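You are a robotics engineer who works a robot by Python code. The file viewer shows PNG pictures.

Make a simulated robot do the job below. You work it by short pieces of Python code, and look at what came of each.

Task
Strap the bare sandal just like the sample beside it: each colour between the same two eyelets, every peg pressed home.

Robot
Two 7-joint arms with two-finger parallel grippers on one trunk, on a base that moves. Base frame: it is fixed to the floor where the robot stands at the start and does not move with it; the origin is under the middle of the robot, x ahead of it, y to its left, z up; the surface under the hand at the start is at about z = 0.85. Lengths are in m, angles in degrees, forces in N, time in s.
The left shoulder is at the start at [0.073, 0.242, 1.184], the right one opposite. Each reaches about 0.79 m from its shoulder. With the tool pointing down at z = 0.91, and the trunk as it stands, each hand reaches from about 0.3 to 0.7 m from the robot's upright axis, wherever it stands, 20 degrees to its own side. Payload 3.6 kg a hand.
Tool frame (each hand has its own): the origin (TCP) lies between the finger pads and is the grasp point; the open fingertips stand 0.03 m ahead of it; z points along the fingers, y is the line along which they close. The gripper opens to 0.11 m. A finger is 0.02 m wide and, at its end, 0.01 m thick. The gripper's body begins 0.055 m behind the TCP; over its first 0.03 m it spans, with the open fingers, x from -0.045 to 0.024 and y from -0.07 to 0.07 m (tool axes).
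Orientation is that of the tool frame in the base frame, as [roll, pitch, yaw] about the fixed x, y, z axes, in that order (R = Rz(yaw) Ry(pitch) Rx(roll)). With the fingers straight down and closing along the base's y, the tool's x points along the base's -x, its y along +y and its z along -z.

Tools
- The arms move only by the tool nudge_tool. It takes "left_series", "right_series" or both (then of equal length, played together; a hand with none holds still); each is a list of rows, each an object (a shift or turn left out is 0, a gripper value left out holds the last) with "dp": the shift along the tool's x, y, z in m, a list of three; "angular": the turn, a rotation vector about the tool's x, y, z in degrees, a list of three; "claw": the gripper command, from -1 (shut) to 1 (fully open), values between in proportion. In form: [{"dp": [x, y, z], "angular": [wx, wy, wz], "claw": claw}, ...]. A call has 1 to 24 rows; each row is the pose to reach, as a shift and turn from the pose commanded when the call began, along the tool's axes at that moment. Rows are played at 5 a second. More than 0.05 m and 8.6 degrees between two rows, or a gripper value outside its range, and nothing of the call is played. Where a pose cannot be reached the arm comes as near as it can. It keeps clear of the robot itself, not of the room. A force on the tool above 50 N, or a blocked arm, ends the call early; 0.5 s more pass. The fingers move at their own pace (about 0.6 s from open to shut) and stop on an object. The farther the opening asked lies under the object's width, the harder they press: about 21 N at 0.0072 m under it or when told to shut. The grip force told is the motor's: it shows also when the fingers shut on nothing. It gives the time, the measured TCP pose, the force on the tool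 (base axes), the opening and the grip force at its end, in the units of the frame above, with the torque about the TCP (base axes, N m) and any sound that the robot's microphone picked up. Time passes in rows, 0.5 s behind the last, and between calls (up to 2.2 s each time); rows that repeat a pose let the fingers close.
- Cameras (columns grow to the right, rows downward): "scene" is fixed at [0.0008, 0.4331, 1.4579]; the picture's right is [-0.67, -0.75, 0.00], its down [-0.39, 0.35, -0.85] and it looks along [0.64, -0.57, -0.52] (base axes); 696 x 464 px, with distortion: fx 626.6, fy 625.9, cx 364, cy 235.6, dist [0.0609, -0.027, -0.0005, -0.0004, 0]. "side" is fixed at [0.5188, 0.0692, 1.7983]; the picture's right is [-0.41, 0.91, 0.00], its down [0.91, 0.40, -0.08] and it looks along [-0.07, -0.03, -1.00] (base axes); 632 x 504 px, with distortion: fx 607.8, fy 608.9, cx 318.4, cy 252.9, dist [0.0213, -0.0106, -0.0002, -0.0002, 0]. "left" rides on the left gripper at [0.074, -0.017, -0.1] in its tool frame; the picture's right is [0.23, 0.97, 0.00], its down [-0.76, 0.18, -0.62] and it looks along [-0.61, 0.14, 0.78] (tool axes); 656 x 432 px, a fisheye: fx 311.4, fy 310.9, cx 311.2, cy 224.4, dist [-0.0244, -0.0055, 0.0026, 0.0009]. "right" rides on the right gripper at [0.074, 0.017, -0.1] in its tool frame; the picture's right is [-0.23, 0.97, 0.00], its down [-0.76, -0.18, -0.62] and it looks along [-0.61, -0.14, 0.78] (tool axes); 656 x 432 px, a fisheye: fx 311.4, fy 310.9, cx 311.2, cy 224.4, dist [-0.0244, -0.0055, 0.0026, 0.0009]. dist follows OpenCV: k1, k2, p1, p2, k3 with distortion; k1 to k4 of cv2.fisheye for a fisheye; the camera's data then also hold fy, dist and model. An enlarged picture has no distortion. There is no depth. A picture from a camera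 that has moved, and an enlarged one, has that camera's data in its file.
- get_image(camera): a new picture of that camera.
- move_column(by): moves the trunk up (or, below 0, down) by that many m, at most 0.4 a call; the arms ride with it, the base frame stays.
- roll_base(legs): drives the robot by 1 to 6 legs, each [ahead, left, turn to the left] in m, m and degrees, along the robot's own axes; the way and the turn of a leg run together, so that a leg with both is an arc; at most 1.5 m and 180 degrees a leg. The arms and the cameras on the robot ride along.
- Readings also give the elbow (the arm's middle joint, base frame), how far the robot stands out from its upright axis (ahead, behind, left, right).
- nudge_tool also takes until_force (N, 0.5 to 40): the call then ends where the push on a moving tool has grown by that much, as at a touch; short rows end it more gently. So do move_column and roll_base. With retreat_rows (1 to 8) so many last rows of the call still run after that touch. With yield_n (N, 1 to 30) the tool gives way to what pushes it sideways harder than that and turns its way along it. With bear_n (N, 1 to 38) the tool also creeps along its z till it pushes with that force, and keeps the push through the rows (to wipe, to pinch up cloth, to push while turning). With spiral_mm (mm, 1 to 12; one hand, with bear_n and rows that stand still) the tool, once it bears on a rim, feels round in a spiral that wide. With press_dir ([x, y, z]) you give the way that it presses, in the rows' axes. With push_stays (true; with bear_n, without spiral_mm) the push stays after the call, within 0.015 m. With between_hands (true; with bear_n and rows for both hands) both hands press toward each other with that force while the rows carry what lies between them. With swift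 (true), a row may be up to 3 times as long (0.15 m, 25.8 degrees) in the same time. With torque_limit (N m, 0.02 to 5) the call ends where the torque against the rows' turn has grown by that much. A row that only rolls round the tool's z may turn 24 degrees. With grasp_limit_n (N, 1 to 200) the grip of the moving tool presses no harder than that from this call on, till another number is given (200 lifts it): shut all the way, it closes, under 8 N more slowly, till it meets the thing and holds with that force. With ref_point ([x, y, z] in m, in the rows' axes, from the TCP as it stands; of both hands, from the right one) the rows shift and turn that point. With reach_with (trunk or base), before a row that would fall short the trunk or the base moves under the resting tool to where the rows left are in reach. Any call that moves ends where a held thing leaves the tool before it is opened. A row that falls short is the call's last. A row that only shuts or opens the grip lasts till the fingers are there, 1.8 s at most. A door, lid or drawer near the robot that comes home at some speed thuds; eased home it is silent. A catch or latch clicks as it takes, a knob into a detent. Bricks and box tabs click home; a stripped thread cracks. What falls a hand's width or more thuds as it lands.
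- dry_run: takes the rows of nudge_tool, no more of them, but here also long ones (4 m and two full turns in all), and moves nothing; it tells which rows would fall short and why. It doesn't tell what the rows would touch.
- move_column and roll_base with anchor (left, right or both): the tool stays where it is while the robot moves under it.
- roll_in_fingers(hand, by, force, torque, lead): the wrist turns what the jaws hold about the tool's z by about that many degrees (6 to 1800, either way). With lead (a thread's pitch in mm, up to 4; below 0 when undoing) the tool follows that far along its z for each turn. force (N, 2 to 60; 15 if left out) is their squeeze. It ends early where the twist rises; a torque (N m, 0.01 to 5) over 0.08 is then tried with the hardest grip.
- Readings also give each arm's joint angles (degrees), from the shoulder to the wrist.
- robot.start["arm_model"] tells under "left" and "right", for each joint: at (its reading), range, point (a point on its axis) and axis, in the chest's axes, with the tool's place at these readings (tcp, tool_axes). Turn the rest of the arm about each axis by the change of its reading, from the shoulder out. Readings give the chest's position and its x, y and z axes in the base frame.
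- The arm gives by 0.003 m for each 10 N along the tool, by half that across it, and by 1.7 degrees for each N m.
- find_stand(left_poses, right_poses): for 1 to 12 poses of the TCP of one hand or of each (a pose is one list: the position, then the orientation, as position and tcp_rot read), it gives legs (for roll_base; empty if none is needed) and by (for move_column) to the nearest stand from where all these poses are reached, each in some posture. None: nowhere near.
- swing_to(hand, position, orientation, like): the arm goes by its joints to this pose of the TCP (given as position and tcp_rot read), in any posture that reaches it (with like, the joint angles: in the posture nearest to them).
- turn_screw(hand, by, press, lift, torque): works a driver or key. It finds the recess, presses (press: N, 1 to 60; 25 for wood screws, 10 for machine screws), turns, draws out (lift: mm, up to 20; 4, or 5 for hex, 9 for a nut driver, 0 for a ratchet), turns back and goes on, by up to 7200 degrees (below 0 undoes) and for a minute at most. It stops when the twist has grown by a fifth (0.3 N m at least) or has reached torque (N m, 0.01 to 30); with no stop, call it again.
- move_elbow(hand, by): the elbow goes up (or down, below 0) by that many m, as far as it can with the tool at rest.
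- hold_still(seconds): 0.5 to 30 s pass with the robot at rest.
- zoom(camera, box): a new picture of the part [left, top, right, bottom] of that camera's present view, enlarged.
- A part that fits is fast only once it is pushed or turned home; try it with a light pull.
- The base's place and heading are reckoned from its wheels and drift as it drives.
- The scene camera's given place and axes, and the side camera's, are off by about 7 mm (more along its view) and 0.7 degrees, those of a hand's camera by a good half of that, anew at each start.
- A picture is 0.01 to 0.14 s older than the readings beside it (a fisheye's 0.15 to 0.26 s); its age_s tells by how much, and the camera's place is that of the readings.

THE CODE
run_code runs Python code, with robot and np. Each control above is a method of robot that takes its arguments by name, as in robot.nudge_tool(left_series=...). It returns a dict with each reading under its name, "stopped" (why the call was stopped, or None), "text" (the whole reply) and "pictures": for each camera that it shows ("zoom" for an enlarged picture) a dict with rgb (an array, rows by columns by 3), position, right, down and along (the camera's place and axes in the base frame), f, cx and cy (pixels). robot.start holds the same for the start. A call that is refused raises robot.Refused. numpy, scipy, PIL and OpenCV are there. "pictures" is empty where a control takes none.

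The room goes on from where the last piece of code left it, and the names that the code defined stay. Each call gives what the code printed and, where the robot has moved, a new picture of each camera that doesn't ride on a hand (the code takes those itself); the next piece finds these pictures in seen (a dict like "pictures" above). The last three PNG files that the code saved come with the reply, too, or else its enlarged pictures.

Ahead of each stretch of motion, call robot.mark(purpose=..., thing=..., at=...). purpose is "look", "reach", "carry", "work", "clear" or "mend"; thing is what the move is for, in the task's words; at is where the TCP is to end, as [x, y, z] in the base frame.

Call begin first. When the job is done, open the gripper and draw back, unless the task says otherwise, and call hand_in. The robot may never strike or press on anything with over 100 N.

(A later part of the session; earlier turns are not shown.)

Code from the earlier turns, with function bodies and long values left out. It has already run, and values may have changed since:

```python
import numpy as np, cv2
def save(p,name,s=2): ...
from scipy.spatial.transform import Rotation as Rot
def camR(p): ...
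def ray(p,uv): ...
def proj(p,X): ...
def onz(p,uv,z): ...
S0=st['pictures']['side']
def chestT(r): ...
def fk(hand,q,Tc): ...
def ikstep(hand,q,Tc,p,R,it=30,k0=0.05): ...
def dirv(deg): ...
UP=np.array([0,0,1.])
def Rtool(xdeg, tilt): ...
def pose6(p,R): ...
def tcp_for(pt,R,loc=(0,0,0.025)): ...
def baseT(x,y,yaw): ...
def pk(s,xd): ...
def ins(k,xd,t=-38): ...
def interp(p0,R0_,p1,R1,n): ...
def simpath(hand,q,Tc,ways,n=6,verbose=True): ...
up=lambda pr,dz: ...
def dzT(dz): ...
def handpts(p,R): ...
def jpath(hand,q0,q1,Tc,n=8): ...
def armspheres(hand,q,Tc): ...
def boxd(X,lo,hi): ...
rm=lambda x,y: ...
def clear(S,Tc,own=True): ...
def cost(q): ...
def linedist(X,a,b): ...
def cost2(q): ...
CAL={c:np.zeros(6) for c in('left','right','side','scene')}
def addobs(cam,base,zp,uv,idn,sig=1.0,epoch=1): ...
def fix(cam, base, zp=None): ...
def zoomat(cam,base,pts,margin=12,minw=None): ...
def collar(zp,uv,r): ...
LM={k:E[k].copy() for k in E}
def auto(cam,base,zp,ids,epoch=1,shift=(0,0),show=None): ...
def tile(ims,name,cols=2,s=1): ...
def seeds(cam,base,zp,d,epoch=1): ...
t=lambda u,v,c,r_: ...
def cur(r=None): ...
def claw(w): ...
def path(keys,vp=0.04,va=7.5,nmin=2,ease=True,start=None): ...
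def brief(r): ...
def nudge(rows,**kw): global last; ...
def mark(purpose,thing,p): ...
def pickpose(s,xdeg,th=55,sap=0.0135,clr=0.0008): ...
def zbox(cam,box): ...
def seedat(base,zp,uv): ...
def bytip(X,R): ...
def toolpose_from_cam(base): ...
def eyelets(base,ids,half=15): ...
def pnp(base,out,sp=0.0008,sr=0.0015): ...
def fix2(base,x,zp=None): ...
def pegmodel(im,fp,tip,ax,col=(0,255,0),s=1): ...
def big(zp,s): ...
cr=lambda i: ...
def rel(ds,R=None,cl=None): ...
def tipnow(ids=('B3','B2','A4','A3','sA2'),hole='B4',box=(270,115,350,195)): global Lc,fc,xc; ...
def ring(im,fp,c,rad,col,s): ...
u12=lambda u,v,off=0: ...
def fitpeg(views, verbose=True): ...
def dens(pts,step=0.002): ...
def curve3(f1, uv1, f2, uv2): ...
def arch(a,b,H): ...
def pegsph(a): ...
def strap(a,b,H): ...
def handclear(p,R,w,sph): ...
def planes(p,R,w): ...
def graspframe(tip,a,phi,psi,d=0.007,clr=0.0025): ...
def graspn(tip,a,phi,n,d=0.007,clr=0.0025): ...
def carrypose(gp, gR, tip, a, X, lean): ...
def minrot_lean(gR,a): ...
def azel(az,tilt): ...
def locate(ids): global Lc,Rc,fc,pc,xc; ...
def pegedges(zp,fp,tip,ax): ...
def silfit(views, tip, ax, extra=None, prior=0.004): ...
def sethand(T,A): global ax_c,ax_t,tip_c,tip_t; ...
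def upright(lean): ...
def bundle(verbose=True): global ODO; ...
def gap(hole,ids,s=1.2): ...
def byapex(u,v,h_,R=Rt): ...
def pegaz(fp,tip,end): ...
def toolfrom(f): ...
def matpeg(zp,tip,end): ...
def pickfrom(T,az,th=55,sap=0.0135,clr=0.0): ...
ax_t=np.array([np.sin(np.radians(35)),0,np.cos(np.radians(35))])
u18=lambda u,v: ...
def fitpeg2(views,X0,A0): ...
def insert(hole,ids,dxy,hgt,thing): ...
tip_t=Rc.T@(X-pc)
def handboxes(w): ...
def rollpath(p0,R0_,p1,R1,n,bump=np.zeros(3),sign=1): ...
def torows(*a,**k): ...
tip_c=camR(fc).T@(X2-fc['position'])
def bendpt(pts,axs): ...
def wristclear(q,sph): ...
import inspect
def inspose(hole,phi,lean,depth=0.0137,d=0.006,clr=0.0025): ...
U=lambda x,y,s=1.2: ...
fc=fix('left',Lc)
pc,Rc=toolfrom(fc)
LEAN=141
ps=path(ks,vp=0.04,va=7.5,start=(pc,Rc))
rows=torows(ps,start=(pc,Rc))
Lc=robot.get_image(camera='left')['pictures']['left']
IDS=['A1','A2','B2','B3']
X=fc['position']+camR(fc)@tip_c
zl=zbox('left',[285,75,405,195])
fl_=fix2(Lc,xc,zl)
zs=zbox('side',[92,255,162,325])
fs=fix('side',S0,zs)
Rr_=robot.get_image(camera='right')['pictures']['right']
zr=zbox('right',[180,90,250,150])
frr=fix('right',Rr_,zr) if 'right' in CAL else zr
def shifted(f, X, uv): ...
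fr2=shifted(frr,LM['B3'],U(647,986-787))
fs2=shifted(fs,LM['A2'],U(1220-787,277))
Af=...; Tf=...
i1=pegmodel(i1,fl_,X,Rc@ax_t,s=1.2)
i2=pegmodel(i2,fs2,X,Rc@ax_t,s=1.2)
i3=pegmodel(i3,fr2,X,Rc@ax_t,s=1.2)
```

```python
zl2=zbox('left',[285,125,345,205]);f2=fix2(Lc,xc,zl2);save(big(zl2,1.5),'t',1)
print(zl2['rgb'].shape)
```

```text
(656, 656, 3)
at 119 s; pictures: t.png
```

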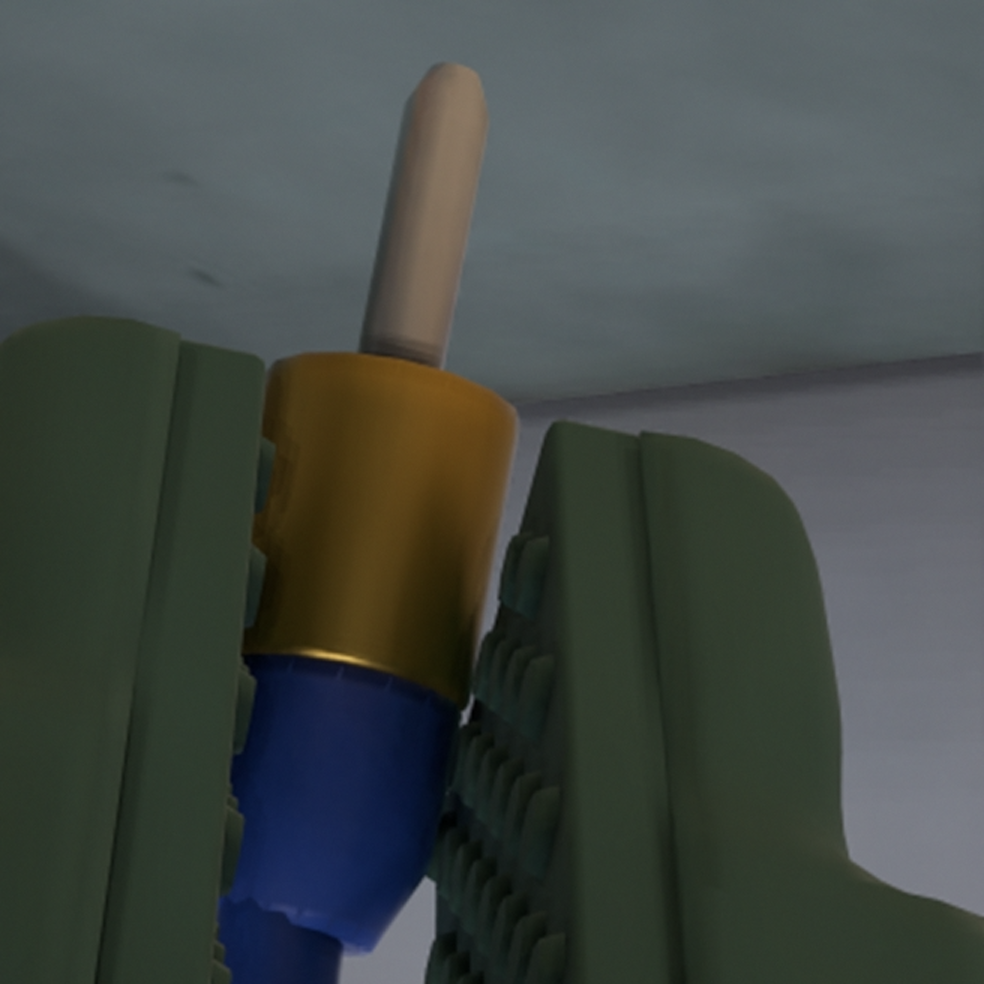

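```python
V=lambda x,y:U(x,y,1.5)
views=[(f2,[('pt',0.0002,0,V(453,68)),('side',0,0,V(443,130)),('side',0,0,V(404.5,345)),('side',0,0.0052,V(514,450)),('side',0,0.0052,V(476,660)),
  ('ring',0.0137,0.005,V(330,352)),('ring',0.0137,0.005,V(470,380)),('ring',0.0257,0.0052,V(300,656)),('ring',0.0257,0.0052,V(400,678))]),
 (fr2,[('ring',0.0137,0.0052,U(182,1148-787))]),(fs2,[('side',0,0.0052,U(1070-787,92))])]
A0=Rc@ax_t
Th,Ah=silfit(views,X,A0,extra=lambda t,a:[((a-A0)@dirv(LEAN))/0.02,((t-X)@dirv(LEAN))/0.0008])
print(Th-X)
i0=pegmodel(big(zl2,1.2),f2,Th,Ah,s=1.2);i2=pegmodel(big(zs,1.2),fs2,Th,Ah,s=1.2);i3=pegmodel(big(zr,1.2),fr2,Th,Ah,s=1.2)
tile([i0,i2,i3],'t')
```

```text
tip [ 0.5834 -0.2058  0.9246] axis [-0.0358  0.0167 -0.9992] az 155.0 tilt 2.3 res [ 1.   1.6 -0.3  0.2  1.4 -0.1  0.6  0.1  0.5  0.7  0.6  2.2  1.7  2.  -0.6]
[ 0.0004 -0.0002 -0.0001]
at 119 s; pictures: t.png
```

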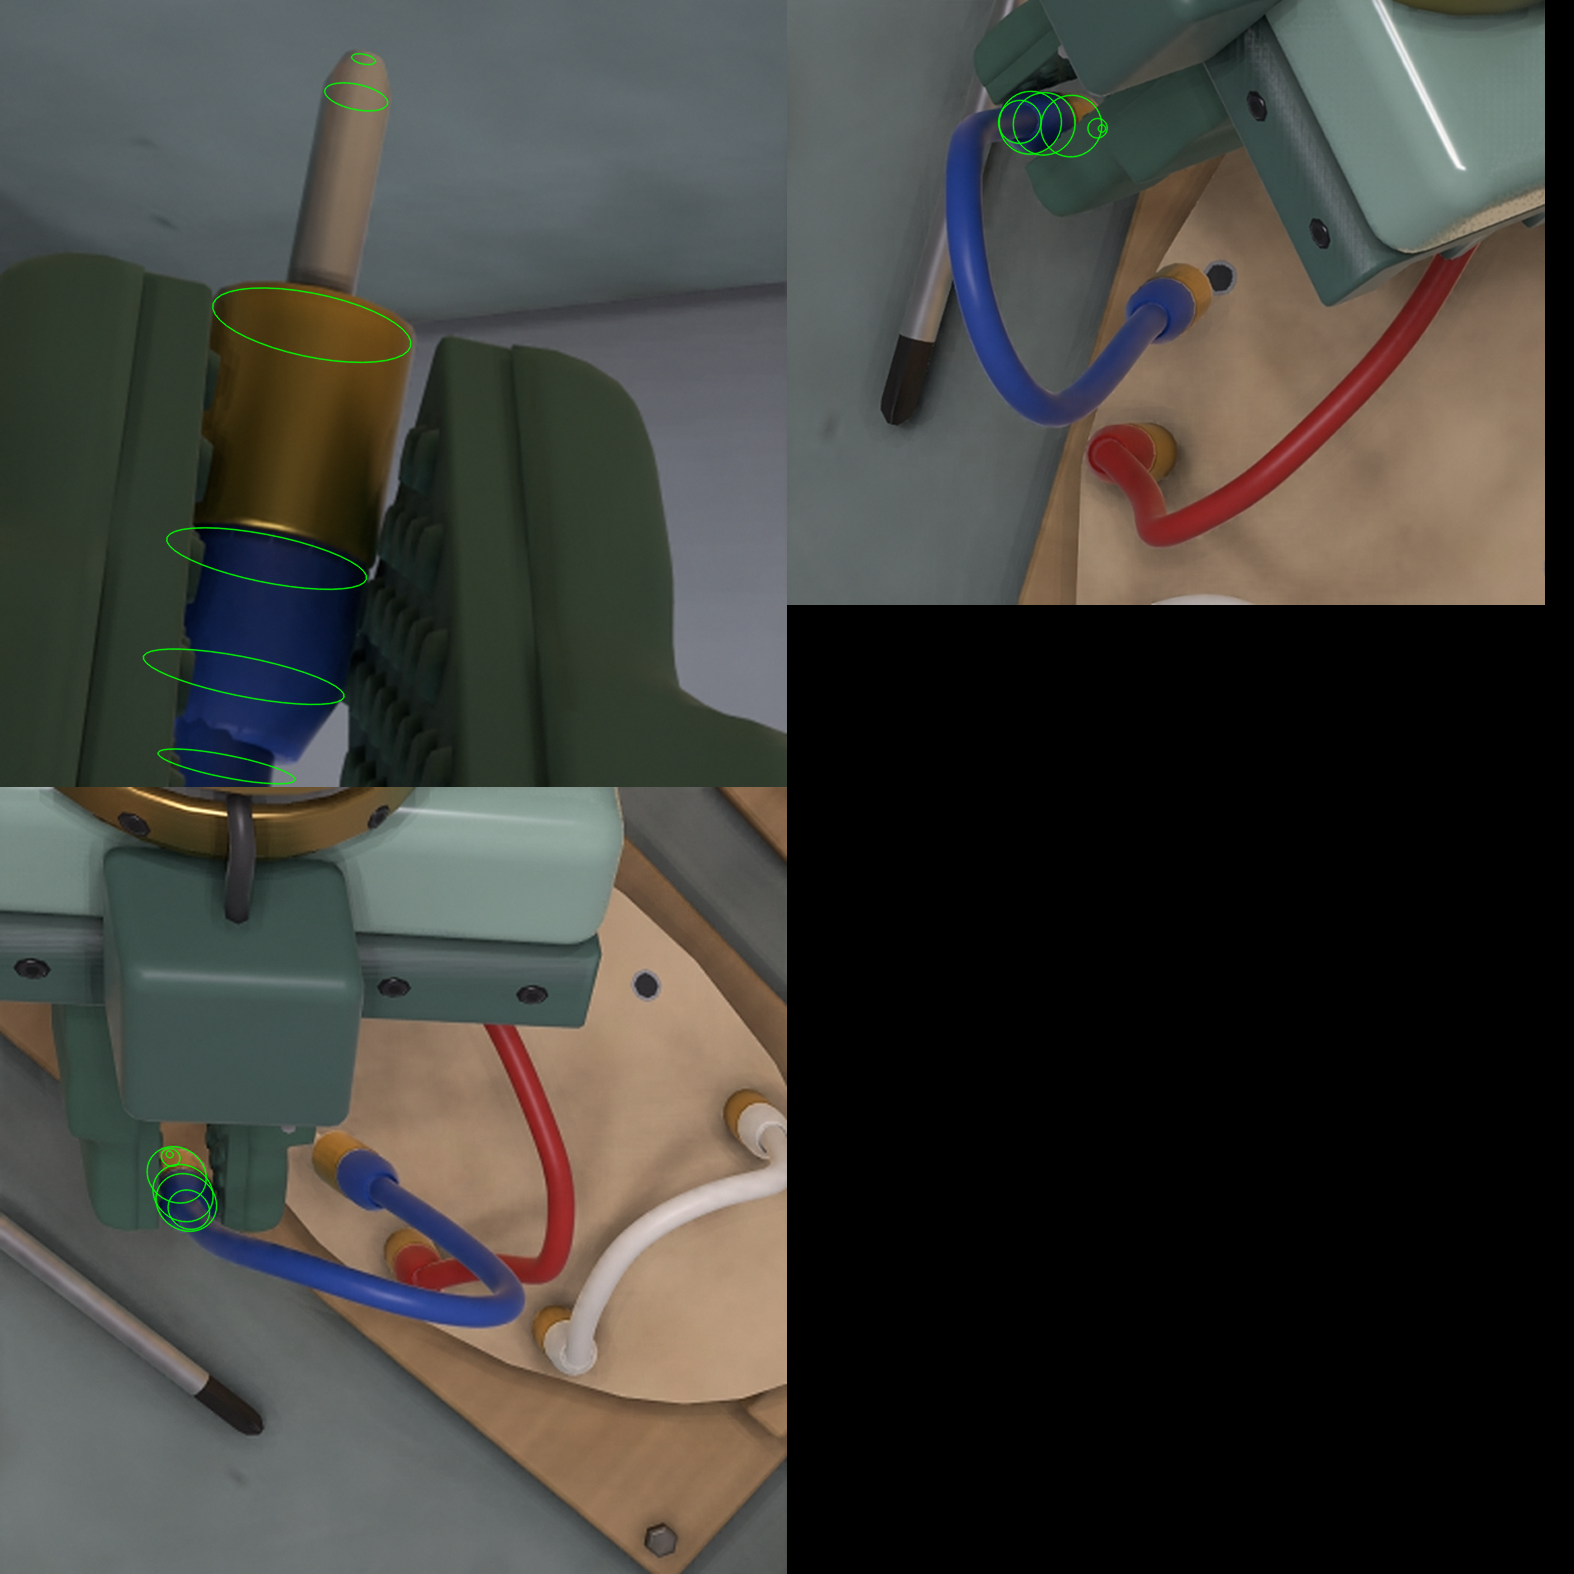

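```python
A_=Ah-dirv(LEAN)*((Ah-A0)@dirv(LEAN))*0.7;A_/=np.linalg.norm(A_)
sethand(Th,A_);print(tip_t,ax_t,A_)
d=LM['A2']+UP*0.003-Tf
mark('carry','blue strap',pc+d)
nudge(rel([d*t for t in(0.25,0.55,0.82,0.96,1)],Rc))
locate(IDS)
X=fc['position']+camR(fc)@tip_c;print(X,X-LM['A2'])
zl=zbox('left',[320,85,410,175]);fl_=fix2(Lc,xc,zl)
zs=zbox('side',[102,265,152,315]);fs=fix('side',S0,zs)
zr=zbox('right',[185,100,235,140])
Tp=X+(Tf-Th)
frr=fix('right',Rr_,zr)
i1=pegmodel(big(zl,1.2),fl_,Tp,Af,s=1.2);ring(i1,fl_,LM['A2'],0.002,(255,0,0),1.2)
tile([i1,big(zs,1.2),big(zr,1.2),big(zl,1.2)],'t',cols=2)
print(Tp-LM['A2'])
```

```text
[0.0155 0.0004 0.0465] [0.7018 0.0226 0.712 ] [-0.0136 -0.0013 -0.9999]
{'t': 120.5, 'stopped': None, 'left_position': [0.569, -0.1935, 0.9515], 'left_tcp_rot': [-177.6, 43.9, 142.4], 'left_ft_force': [0.2, 0.0, -0.8], 'left_wrist_torque': [-0.01, -0.03, -0.01], 'left_width': 0.0093, 'left_gripper_force': 20.8, 'left_joint angles': [91.8, 23.5, -102.5, 122.9, 54.3, -71.0, 93.3], 'left_elbow': [0.4794, 0.1765, 1.1411]}
["left joints allow a turn about the tool's z of: [330.0, -130.0]"]
pnp [ 0.85 -0.34 -1.32] [ 0.04  0.03 -0.08] res 0.02
tool by camera [ 0.5684 -0.1944  0.9503] reading [0.569, -0.1935, 0.9515]
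[ 0.5841 -0.2086  0.9061] [-0.0172 -0.0207  0.0181]
[-0.0001  0.0001  0.0029]
at 121 s; pictures: scene, side, t.png
```

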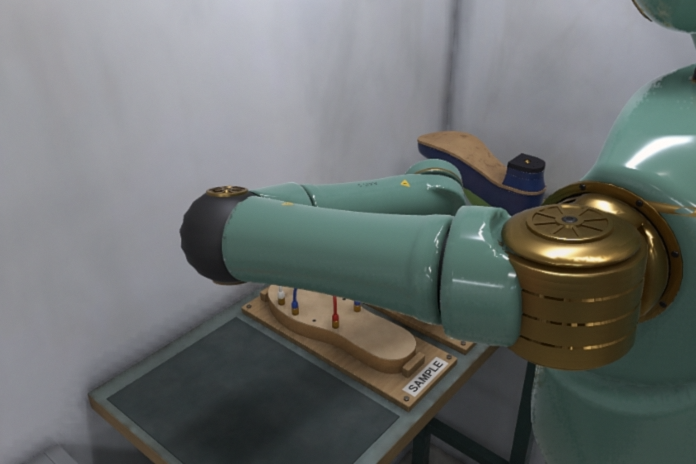

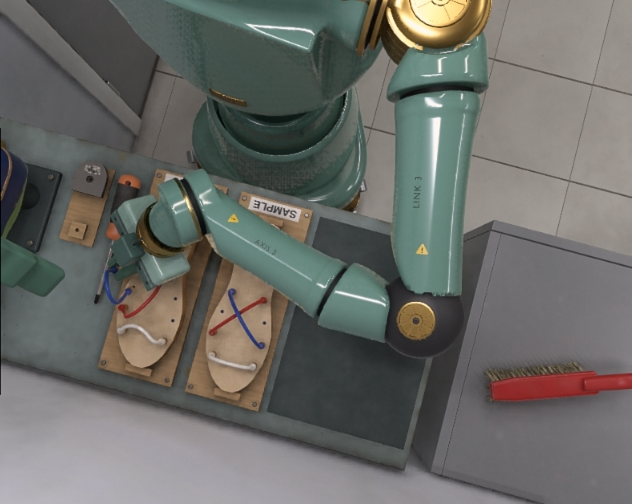

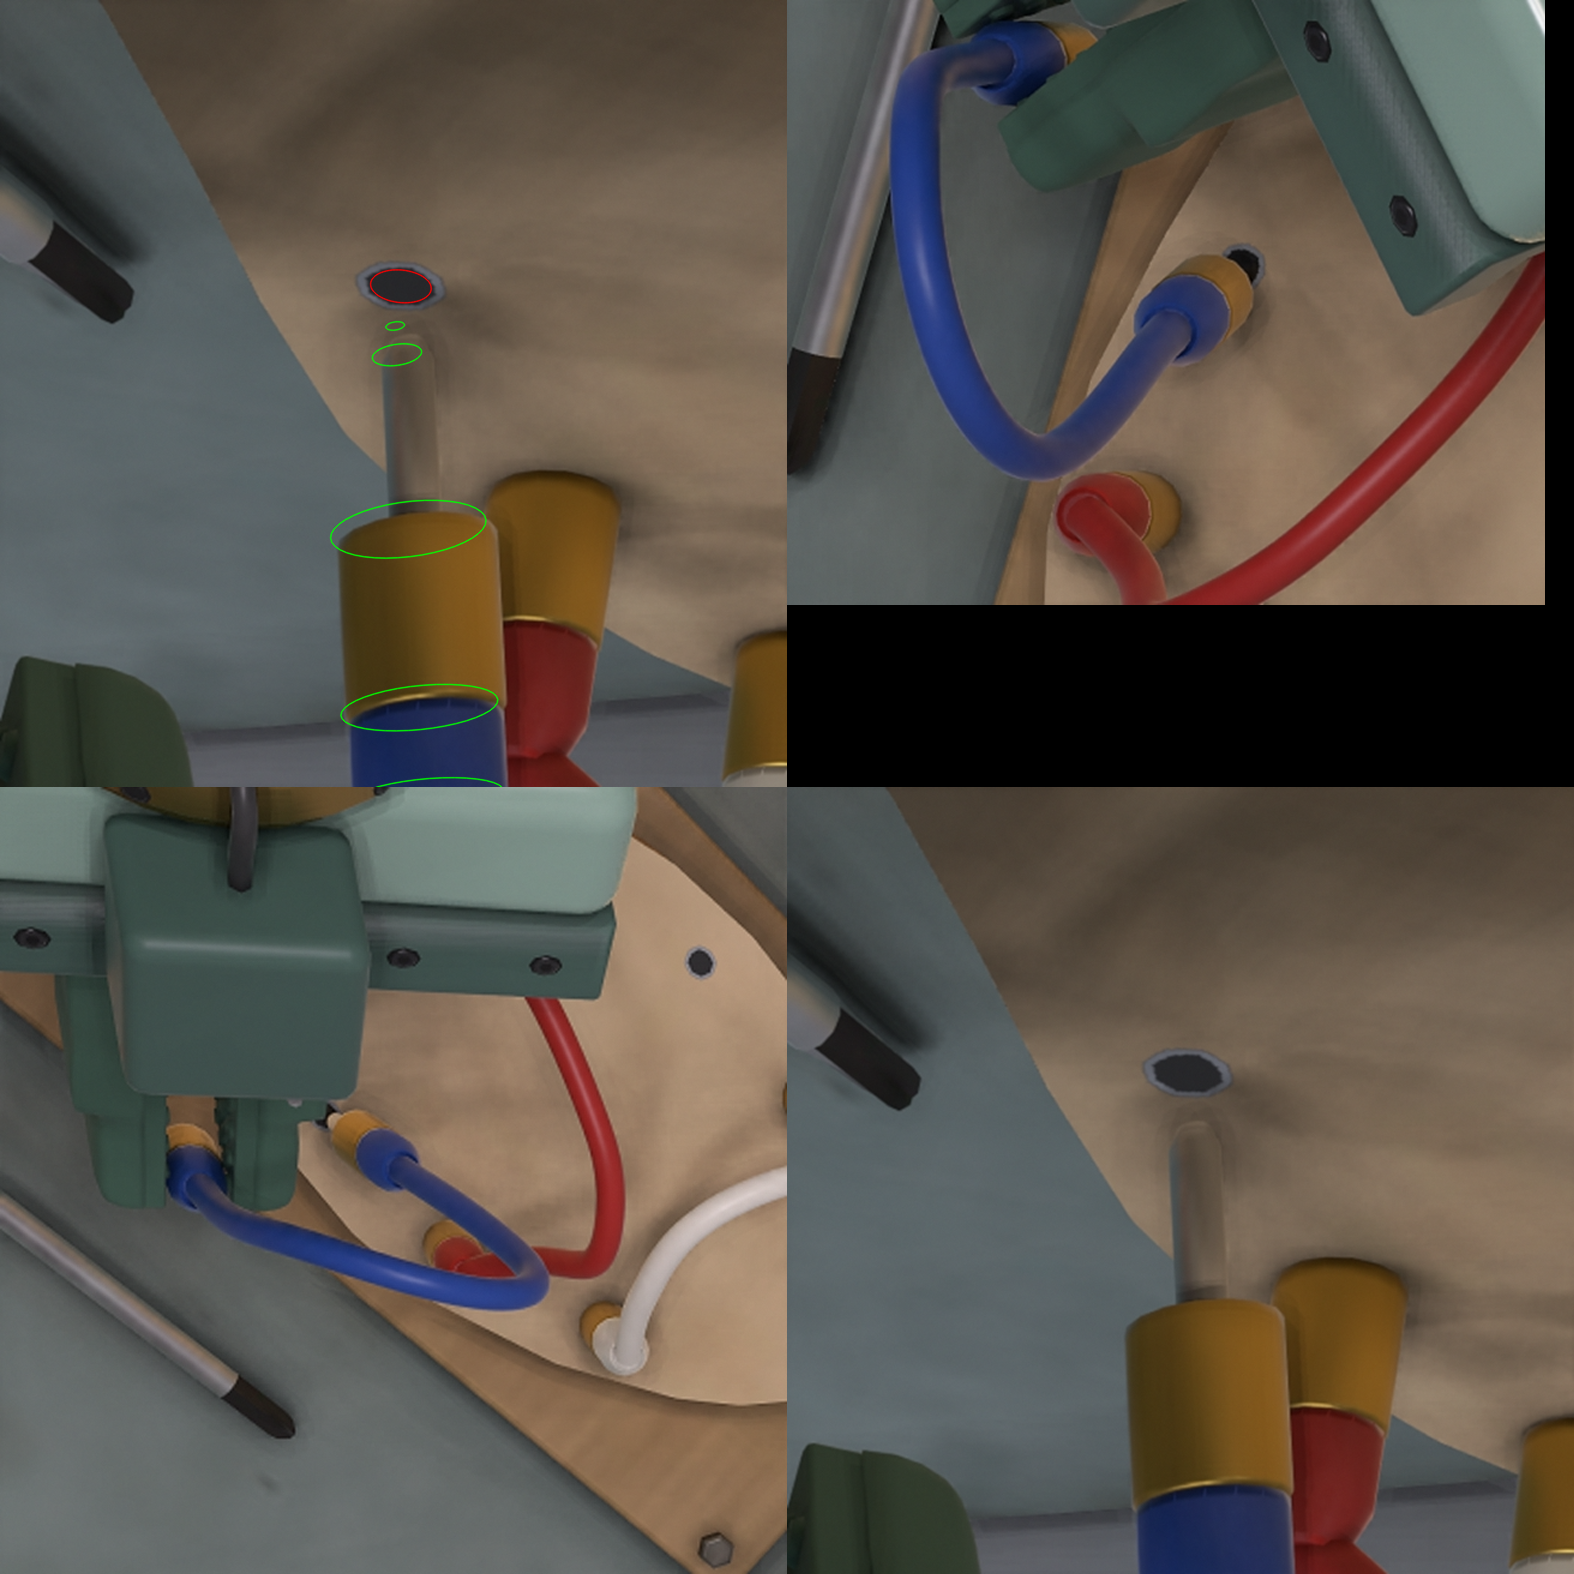

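```python
fr2=shifted(frr,LM['B3'],U(701,963-787));fs2=shifted(fs,LM['A2'],U(1243-787,265))
views=[(fl_,[('pt',0.0002,0,U(409,336)),('side',0,0.0052,U(339,560)),('side',0,0.0052,U(498,545)),('side',0,0.0052,U(346,700)),('side',0,0.0052,U(505,690)),
   ('ring',0.0135,0.005,U(415,513)),('ring',0.0257,0.0052,U(425,700))]),
  (fs2,[('ring',0.0137,0.0052,U(1235-787,262)),('ring',0.0137,0.0052,U(1253-787,290)),('ring',0.0137,0.0052,U(1200-787,254)),('pt',0.0362,0,U(1172-787,330))]),
  (fr2,[('ring',0.0137,0.0052,U(332,1135-787)),('ring',0.0137,0.0052,U(355,1110-787)),('pt',0.0362,0,U(400,1170-787))])]
Tf2,Af2=silfit(views,Tp,Af)
print(Tf2-LM['A2'])
i1=pegmodel(big(zl,1.2),fl_,Tf2,Af2,s=1.2);i2=pegmodel(big(zs,1.2),fs2,Tf2,Af2,s=1.2);i3=pegmodel(big(zr,1.2),fr2,Tf2,Af2,s=1.2)
ring(i3,fr2,LM['A2'],0.0022,(255,0,0),1.2)
tile([i1,i2,i3],'t')
```

```text
tip [ 0.6026 -0.1872  0.8914] axis [-0.1452 -0.1577 -0.9768] az -132.6 tilt 12.4 res [ 0.9  2.5 -0.4 -0.5 -0.9 -1.2 -0.9  0.8  1.5  1.4  1.4  0.2  1.8  0.2  0.2  0.3  1.4 -1.5  1.8 -0.5]
[0.0012 0.0007 0.0034]
at 121 s; pictures: t.png
```

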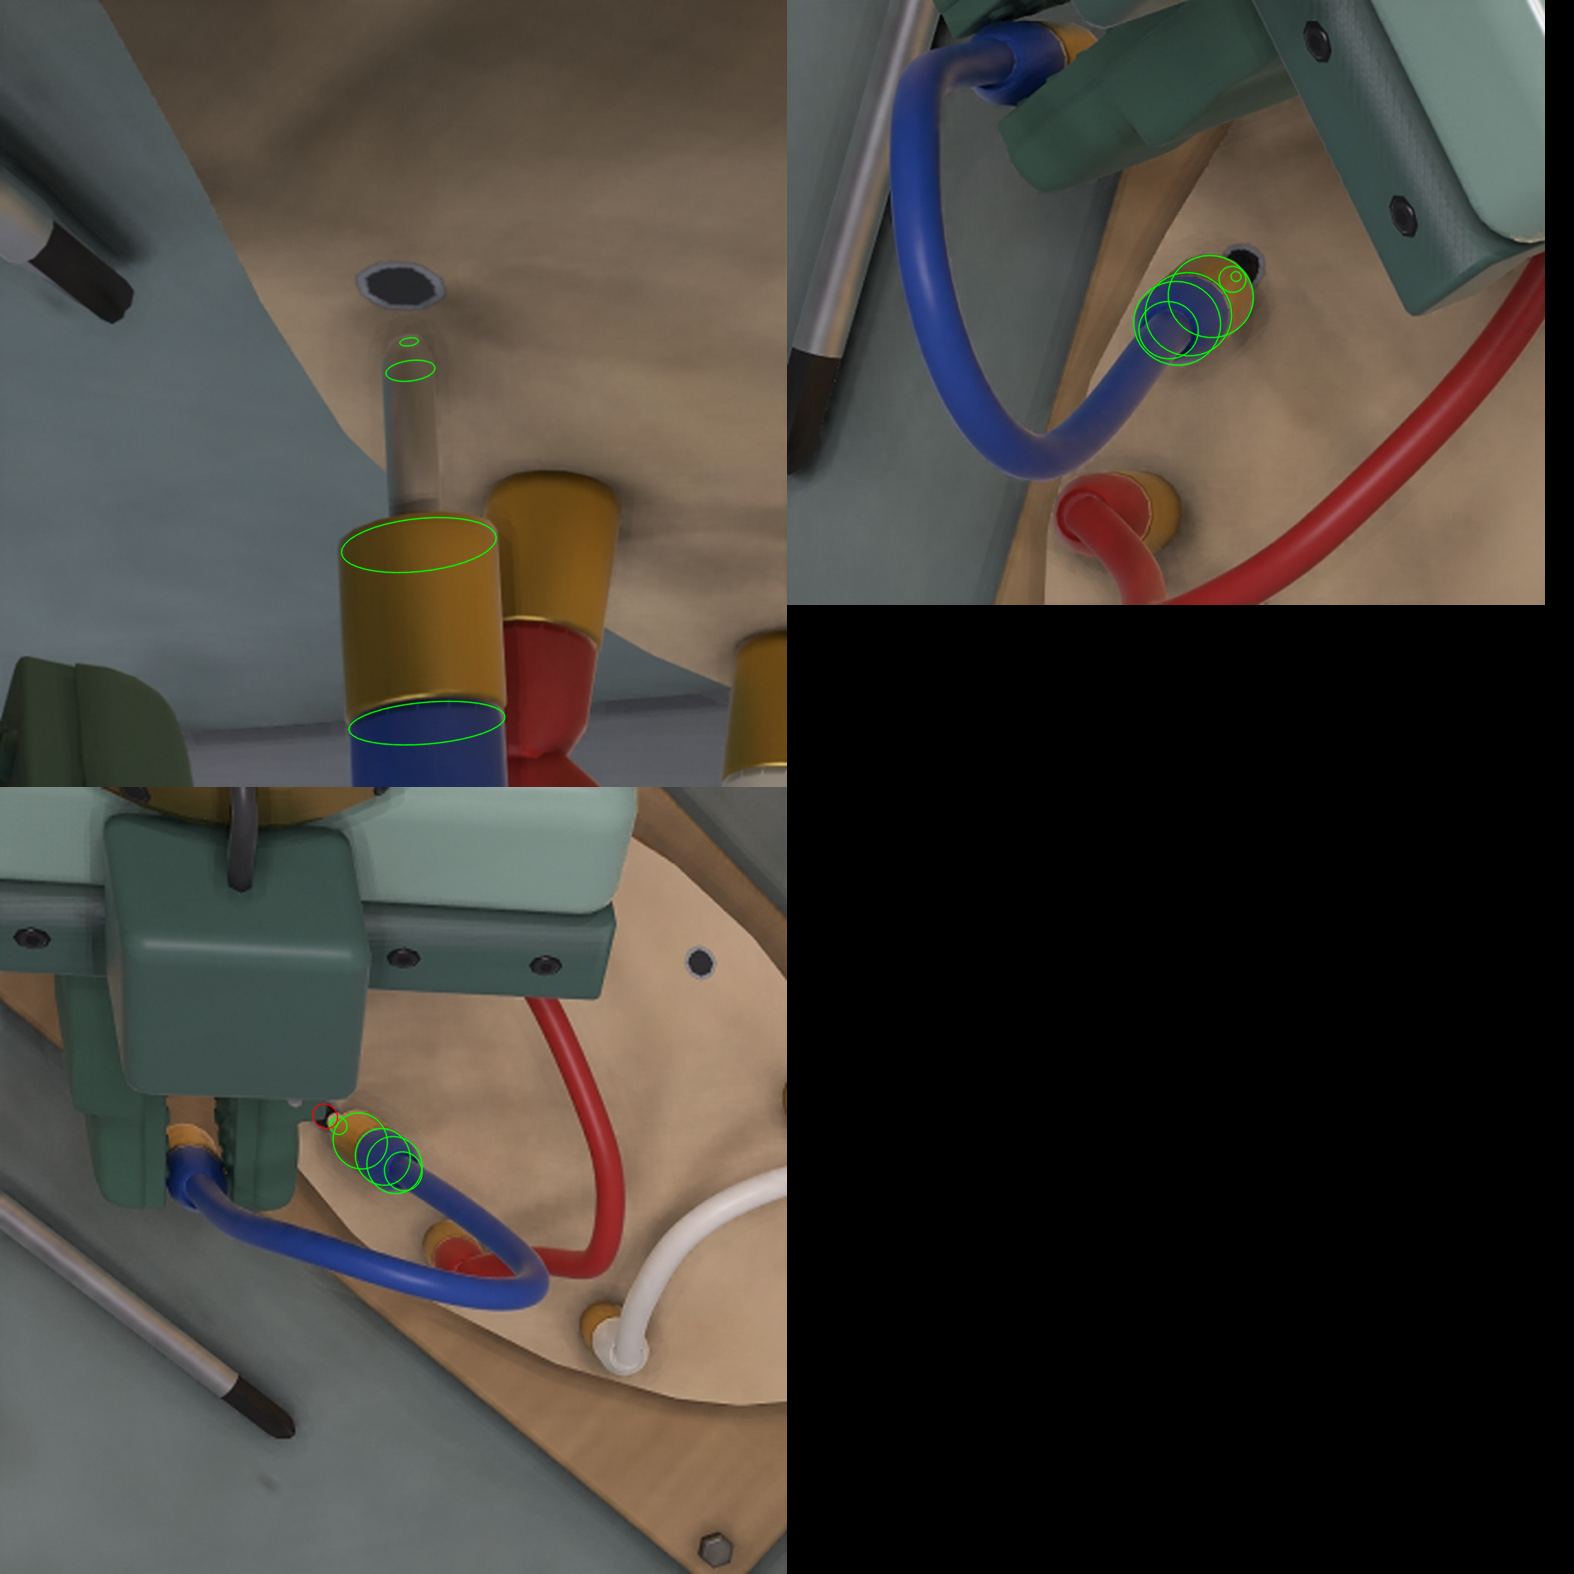

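```python
mark('carry','blue strap',pc+[-0.0012,-0.0007,-0.010])
nudge(rel([(-0.0012,-0.0007,-0.0008),(-0.0012,-0.0007,-0.003),(-0.0012,-0.0007,-0.0055),(-0.0012,-0.0007,-0.008),(-0.0012,-0.0007,-0.010)],Rc))
IDS=['A1','B2','B3']
locate(IDS)
X=fc['position']+camR(fc)@tip_c;print(X,X-LM['A1'])
zl=zbox('left',[290,85,410,205]);fl_=fix2(Lc,xc,zl)
zs=zbox('side',[102,265,152,315]);fs=fix('side',S0,zs)
tile([big(zl,1.2),big(zs,1.2)],'t',cols=2)
```

```text
{'t': 121.9, 'stopped': None, 'left_position': [0.5676, -0.195, 0.9394], 'left_tcp_rot': [-177.6, 43.9, 142.4], 'left_ft_force': [-0.7, 0.2, -0.5], 'left_wrist_torque': [-0.01, -0.01, -0.02], 'left_width': 0.0093, 'left_gripper_force': 21.3, 'left_joint angles': [90.2, 23.1, -103.0, 122.3, 52.3, -70.9, 93.5], 'left_elbow': [0.4782, 0.1771, 1.1331]}
["left joints allow a turn about the tool's z of: [330.0, -130.0]"]
pnp [ 0.    0.68 -0.29] [-0.08  0.02  0.01] res 0.03
tool by camera [ 0.5675 -0.1948  0.9403] reading [0.5676, -0.195, 0.9394]
[ 0.5832 -0.2088  0.896 ] [ 0.0147 -0.0238  0.0081]
at 122 s; pictures: scene, side, t.png
```

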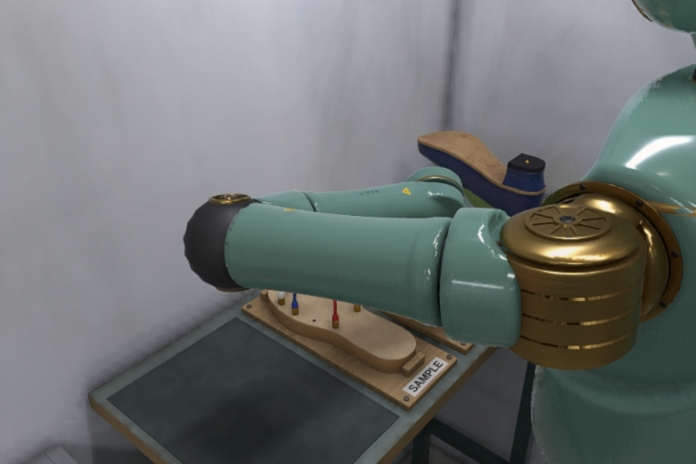

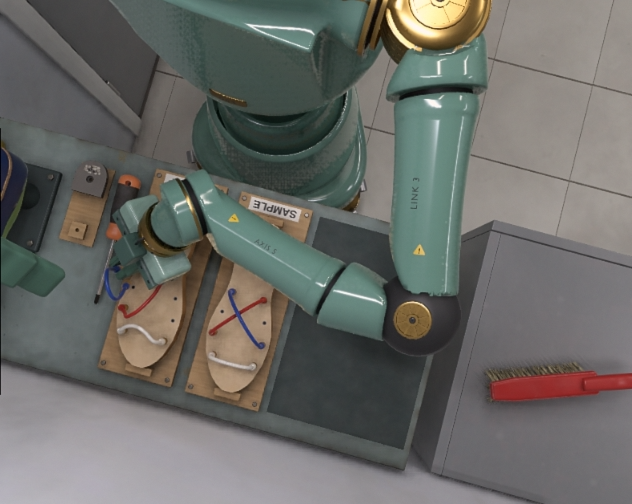

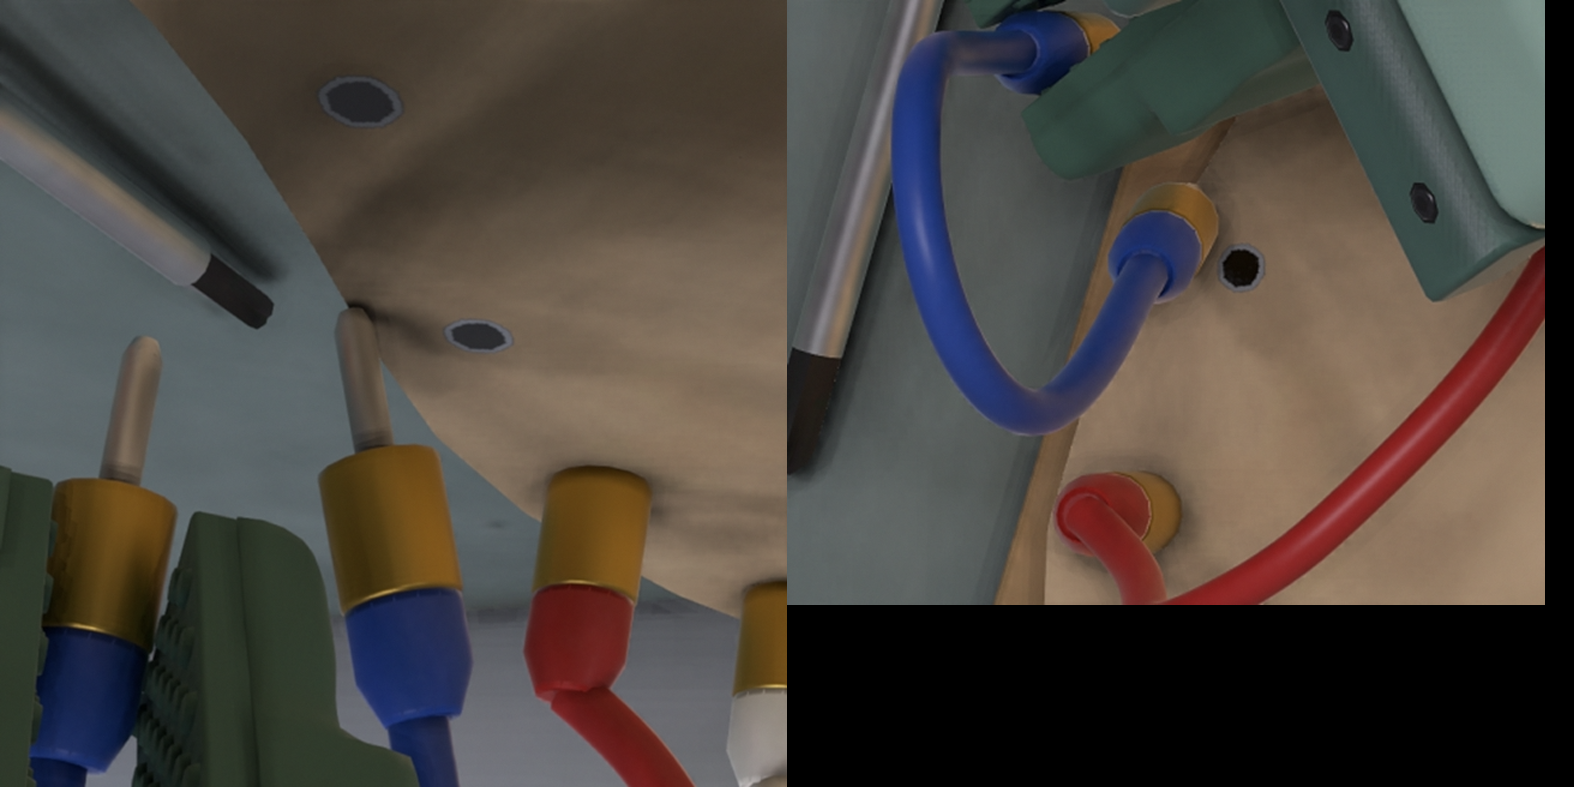

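```python
fs2=shifted(fs,LM['A2'],U(1241-787,268))
zr=zbox('right',[185,100,235,140]);frr=fix('right',Rr_,zr)
views=[(fl_,[('pt',0.0002,0,U(352,309)),('side',0,0.0052,U(321,490)),('side',0,0.0052,U(441,465)),('side',0,0.0052,U(341,605)),('side',0,0.0052,U(461,580)),
   ('ring',0.0135,0.005,U(385,446)),('ring',0.0257,0.0052,U(400,592))]),
  (fs2,[('ring',0.0137,0.0052,U(1180-787,184)),('ring',0.0137,0.0052,U(1210-787,200)),('pt',0.0362,0,U(1143-787,273))])]
Tf3,Af3=silfit(views,LM['A2']+[-0.009,-0.006,0],Af2)
d=Tf3-LM['A2'];print(d,np.degrees(np.arctan2(d[1],d[0])),onz(fl_,U(352,309),0.8882)-LM['A2'])
print('hang pos now would be',X+(Tf2-np.array([0.5841,-0.2086,0.9061]))-LM['A2'])
i1=pegmodel(big(zl,1.2),fl_,Tf3,Af3,s=1.2);i2=pegmodel(big(zs,1.2),fs2,Tf3,Af3,s=1.2)
tile([i1,i2,big(zr,1.2)],'t')
```

```text
tip [ 0.5956 -0.1969  0.8878] axis [-0.2205 -0.2472 -0.9435] az -131.7 tilt 19.3 res [-0.   1.2 -1.1 -1.  -1.4 -2.7 -0.3  0.8  0.5  0.2  0.7 -2.3  1.7 -0.7]
[-0.0058 -0.009  -0.0002] -122.6743784364901 [-0.0067 -0.0087  0.0002]
hang pos now would be [ 0.0003  0.0005 -0.0067]
at 122 s; pictures: t.png
```

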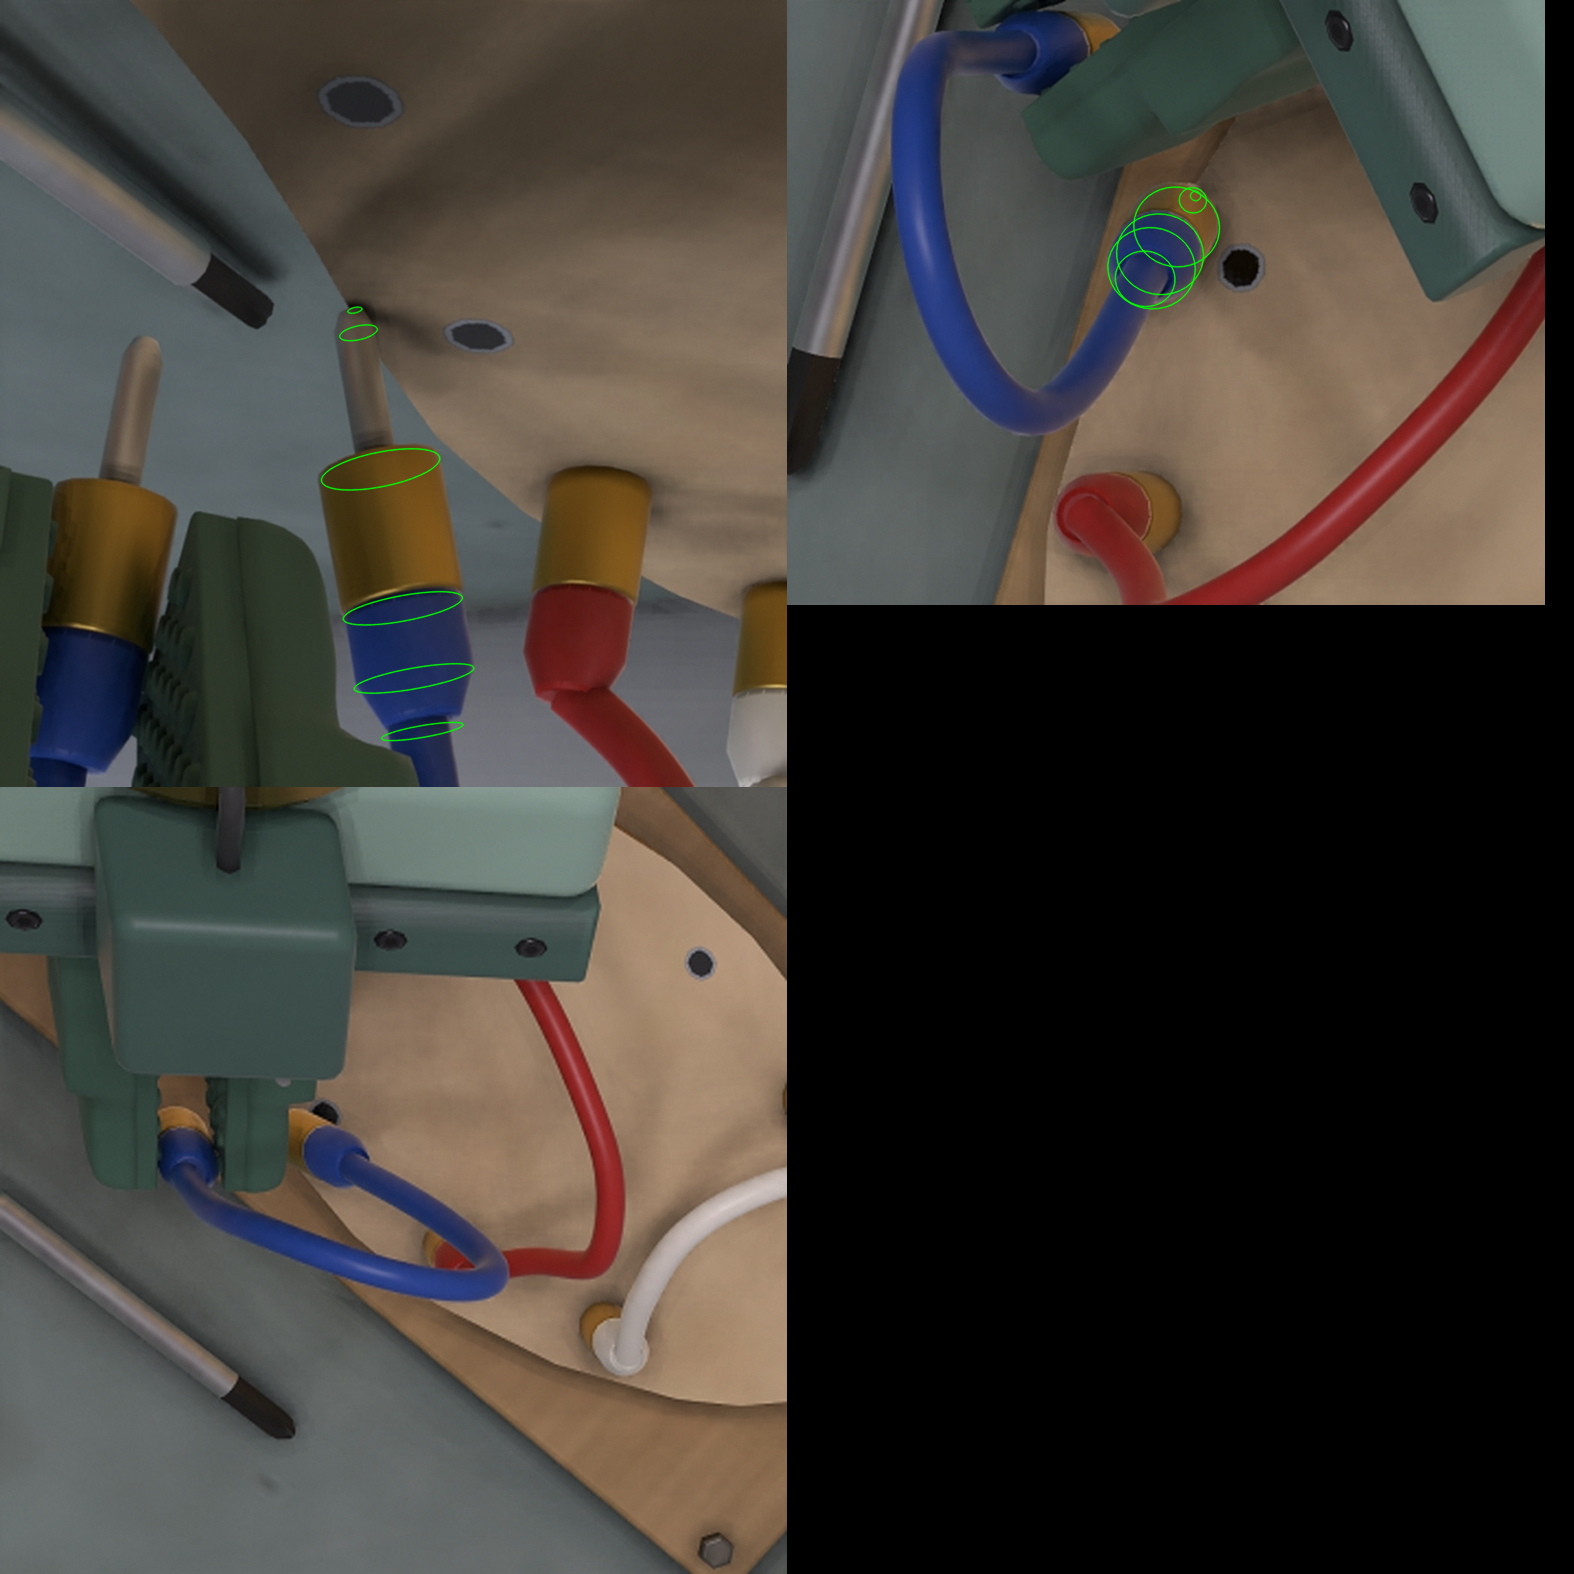

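```python
d=dirv(52)*0.0042+UP*0.0043
mark('mend','blue strap free peg',pc+d)
nudge(rel([d*t for t in(0.2,0.45,0.7,0.88,1)],Rc))
def freeview(name='t'):
    global X,zl,fl_,zs,fs
    locate(IDS)
    X=fc['position']+camR(fc)@tip_c;print('held',X,X-LM['A1'])
    zl=zoomat('left',Lc,[LM['A2']+UP*0.012],45);fl_=fix2(Lc,xc,zl)
    zs=zbox('side',[102,265,152,315]);fs=fix('side',S0,zs)
    tile([big(zl,1.2),big(zs,1.2)],name,cols=2)
freeview()
```

```text
{'t': 123.3, 'stopped': None, 'left_position': [0.5703, -0.192, 0.9444], 'left_tcp_rot': [-177.6, 43.9, 142.4], 'left_ft_force': [0.6, -0.3, -0.8], 'left_wrist_torque': [0.03, -0.01, 0.02], 'left_width': 0.0093, 'left_gripper_force': 20.8, 'left_joint angles': [92.4, 23.7, -103.7, 122.9, 53.3, -70.0, 93.7], 'left_elbow': [0.478, 0.179, 1.1392]}
["left joints allow a turn about the tool's z of: [330.0, -130.0]"]
pnp [-0.08  0.15 -0.66] [-0.04  0.05 -0.01] res 0.02
tool by camera [ 0.5696 -0.1915  0.9444] reading [0.5703, -0.192, 0.9444]
held [ 0.5853 -0.2056  0.9003] [ 0.0167 -0.0206  0.0123]
at 124 s; pictures: scene, side, t.png
```

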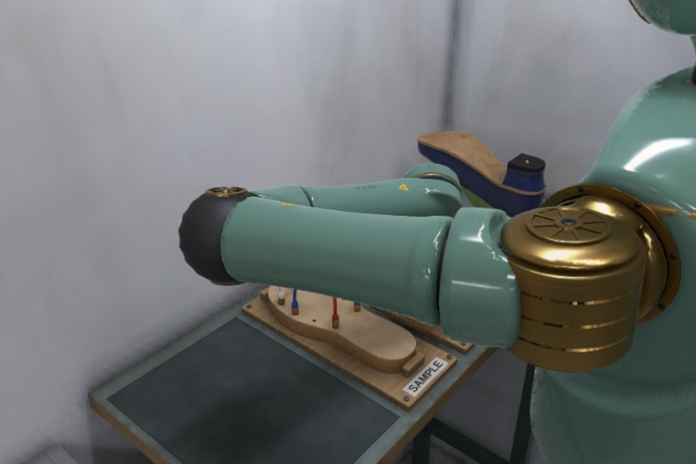

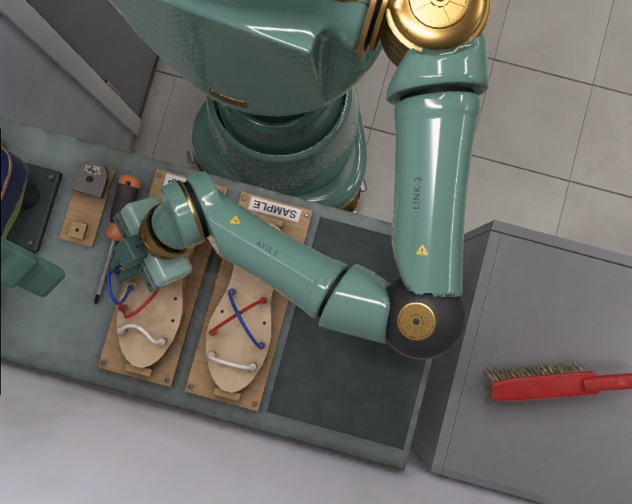

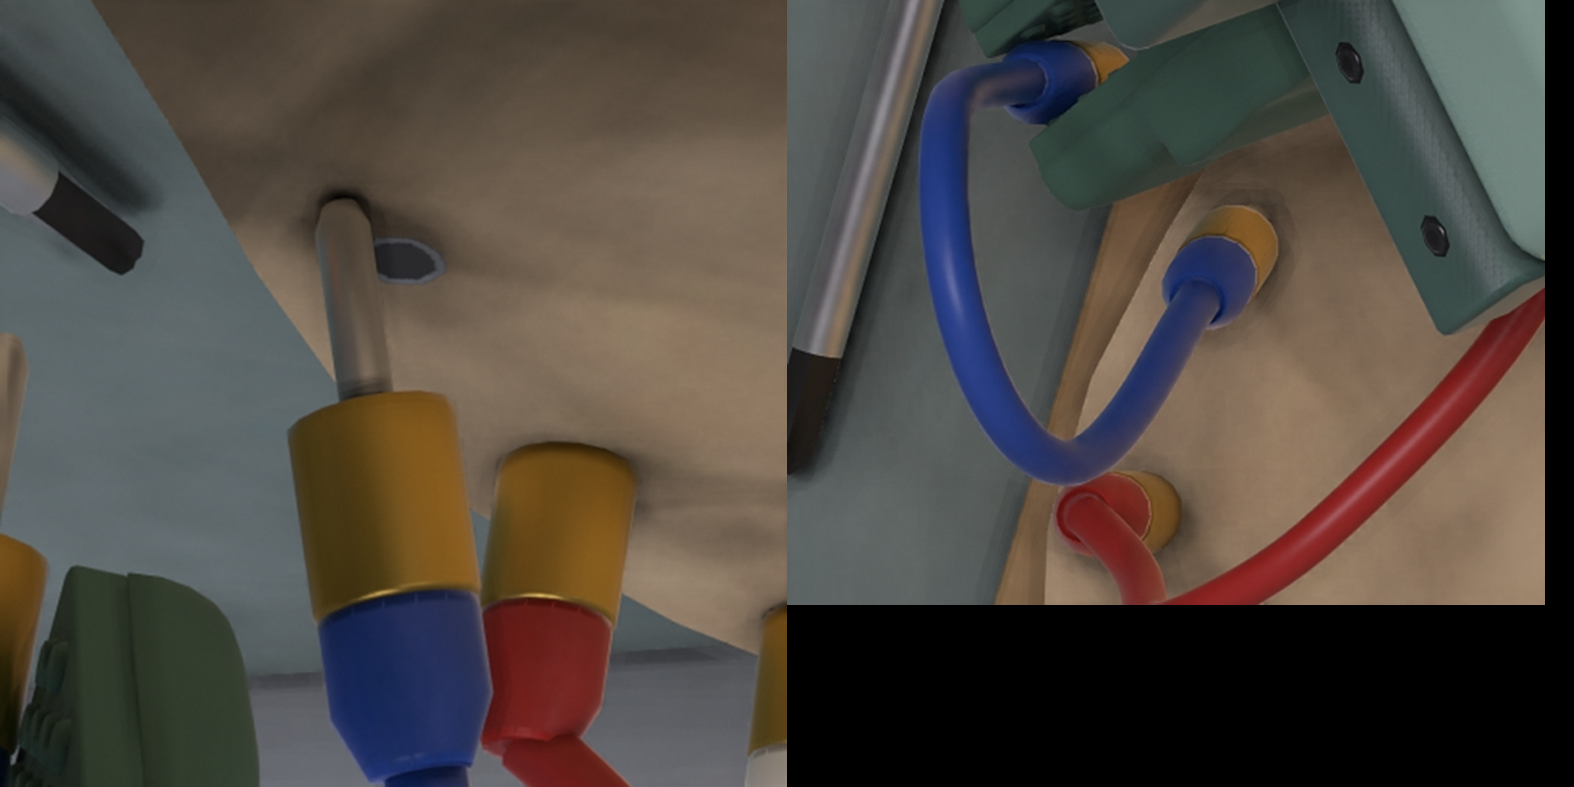

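```python
print(onz(fl_,U(342,199),0.8882)-LM['A2'])
freeview()
```

```text
[-0.008  -0.0007  0.0002]
pnp [-0.17  0.16 -0.65] [-0.04  0.05 -0.01] res 0.02
tool by camera [ 0.5696 -0.1914  0.9444] reading [0.5703, -0.192, 0.9444]
held [ 0.5853 -0.2056  0.9003] [ 0.0167 -0.0206  0.0123]
at 124 s; pictures: t.png
```

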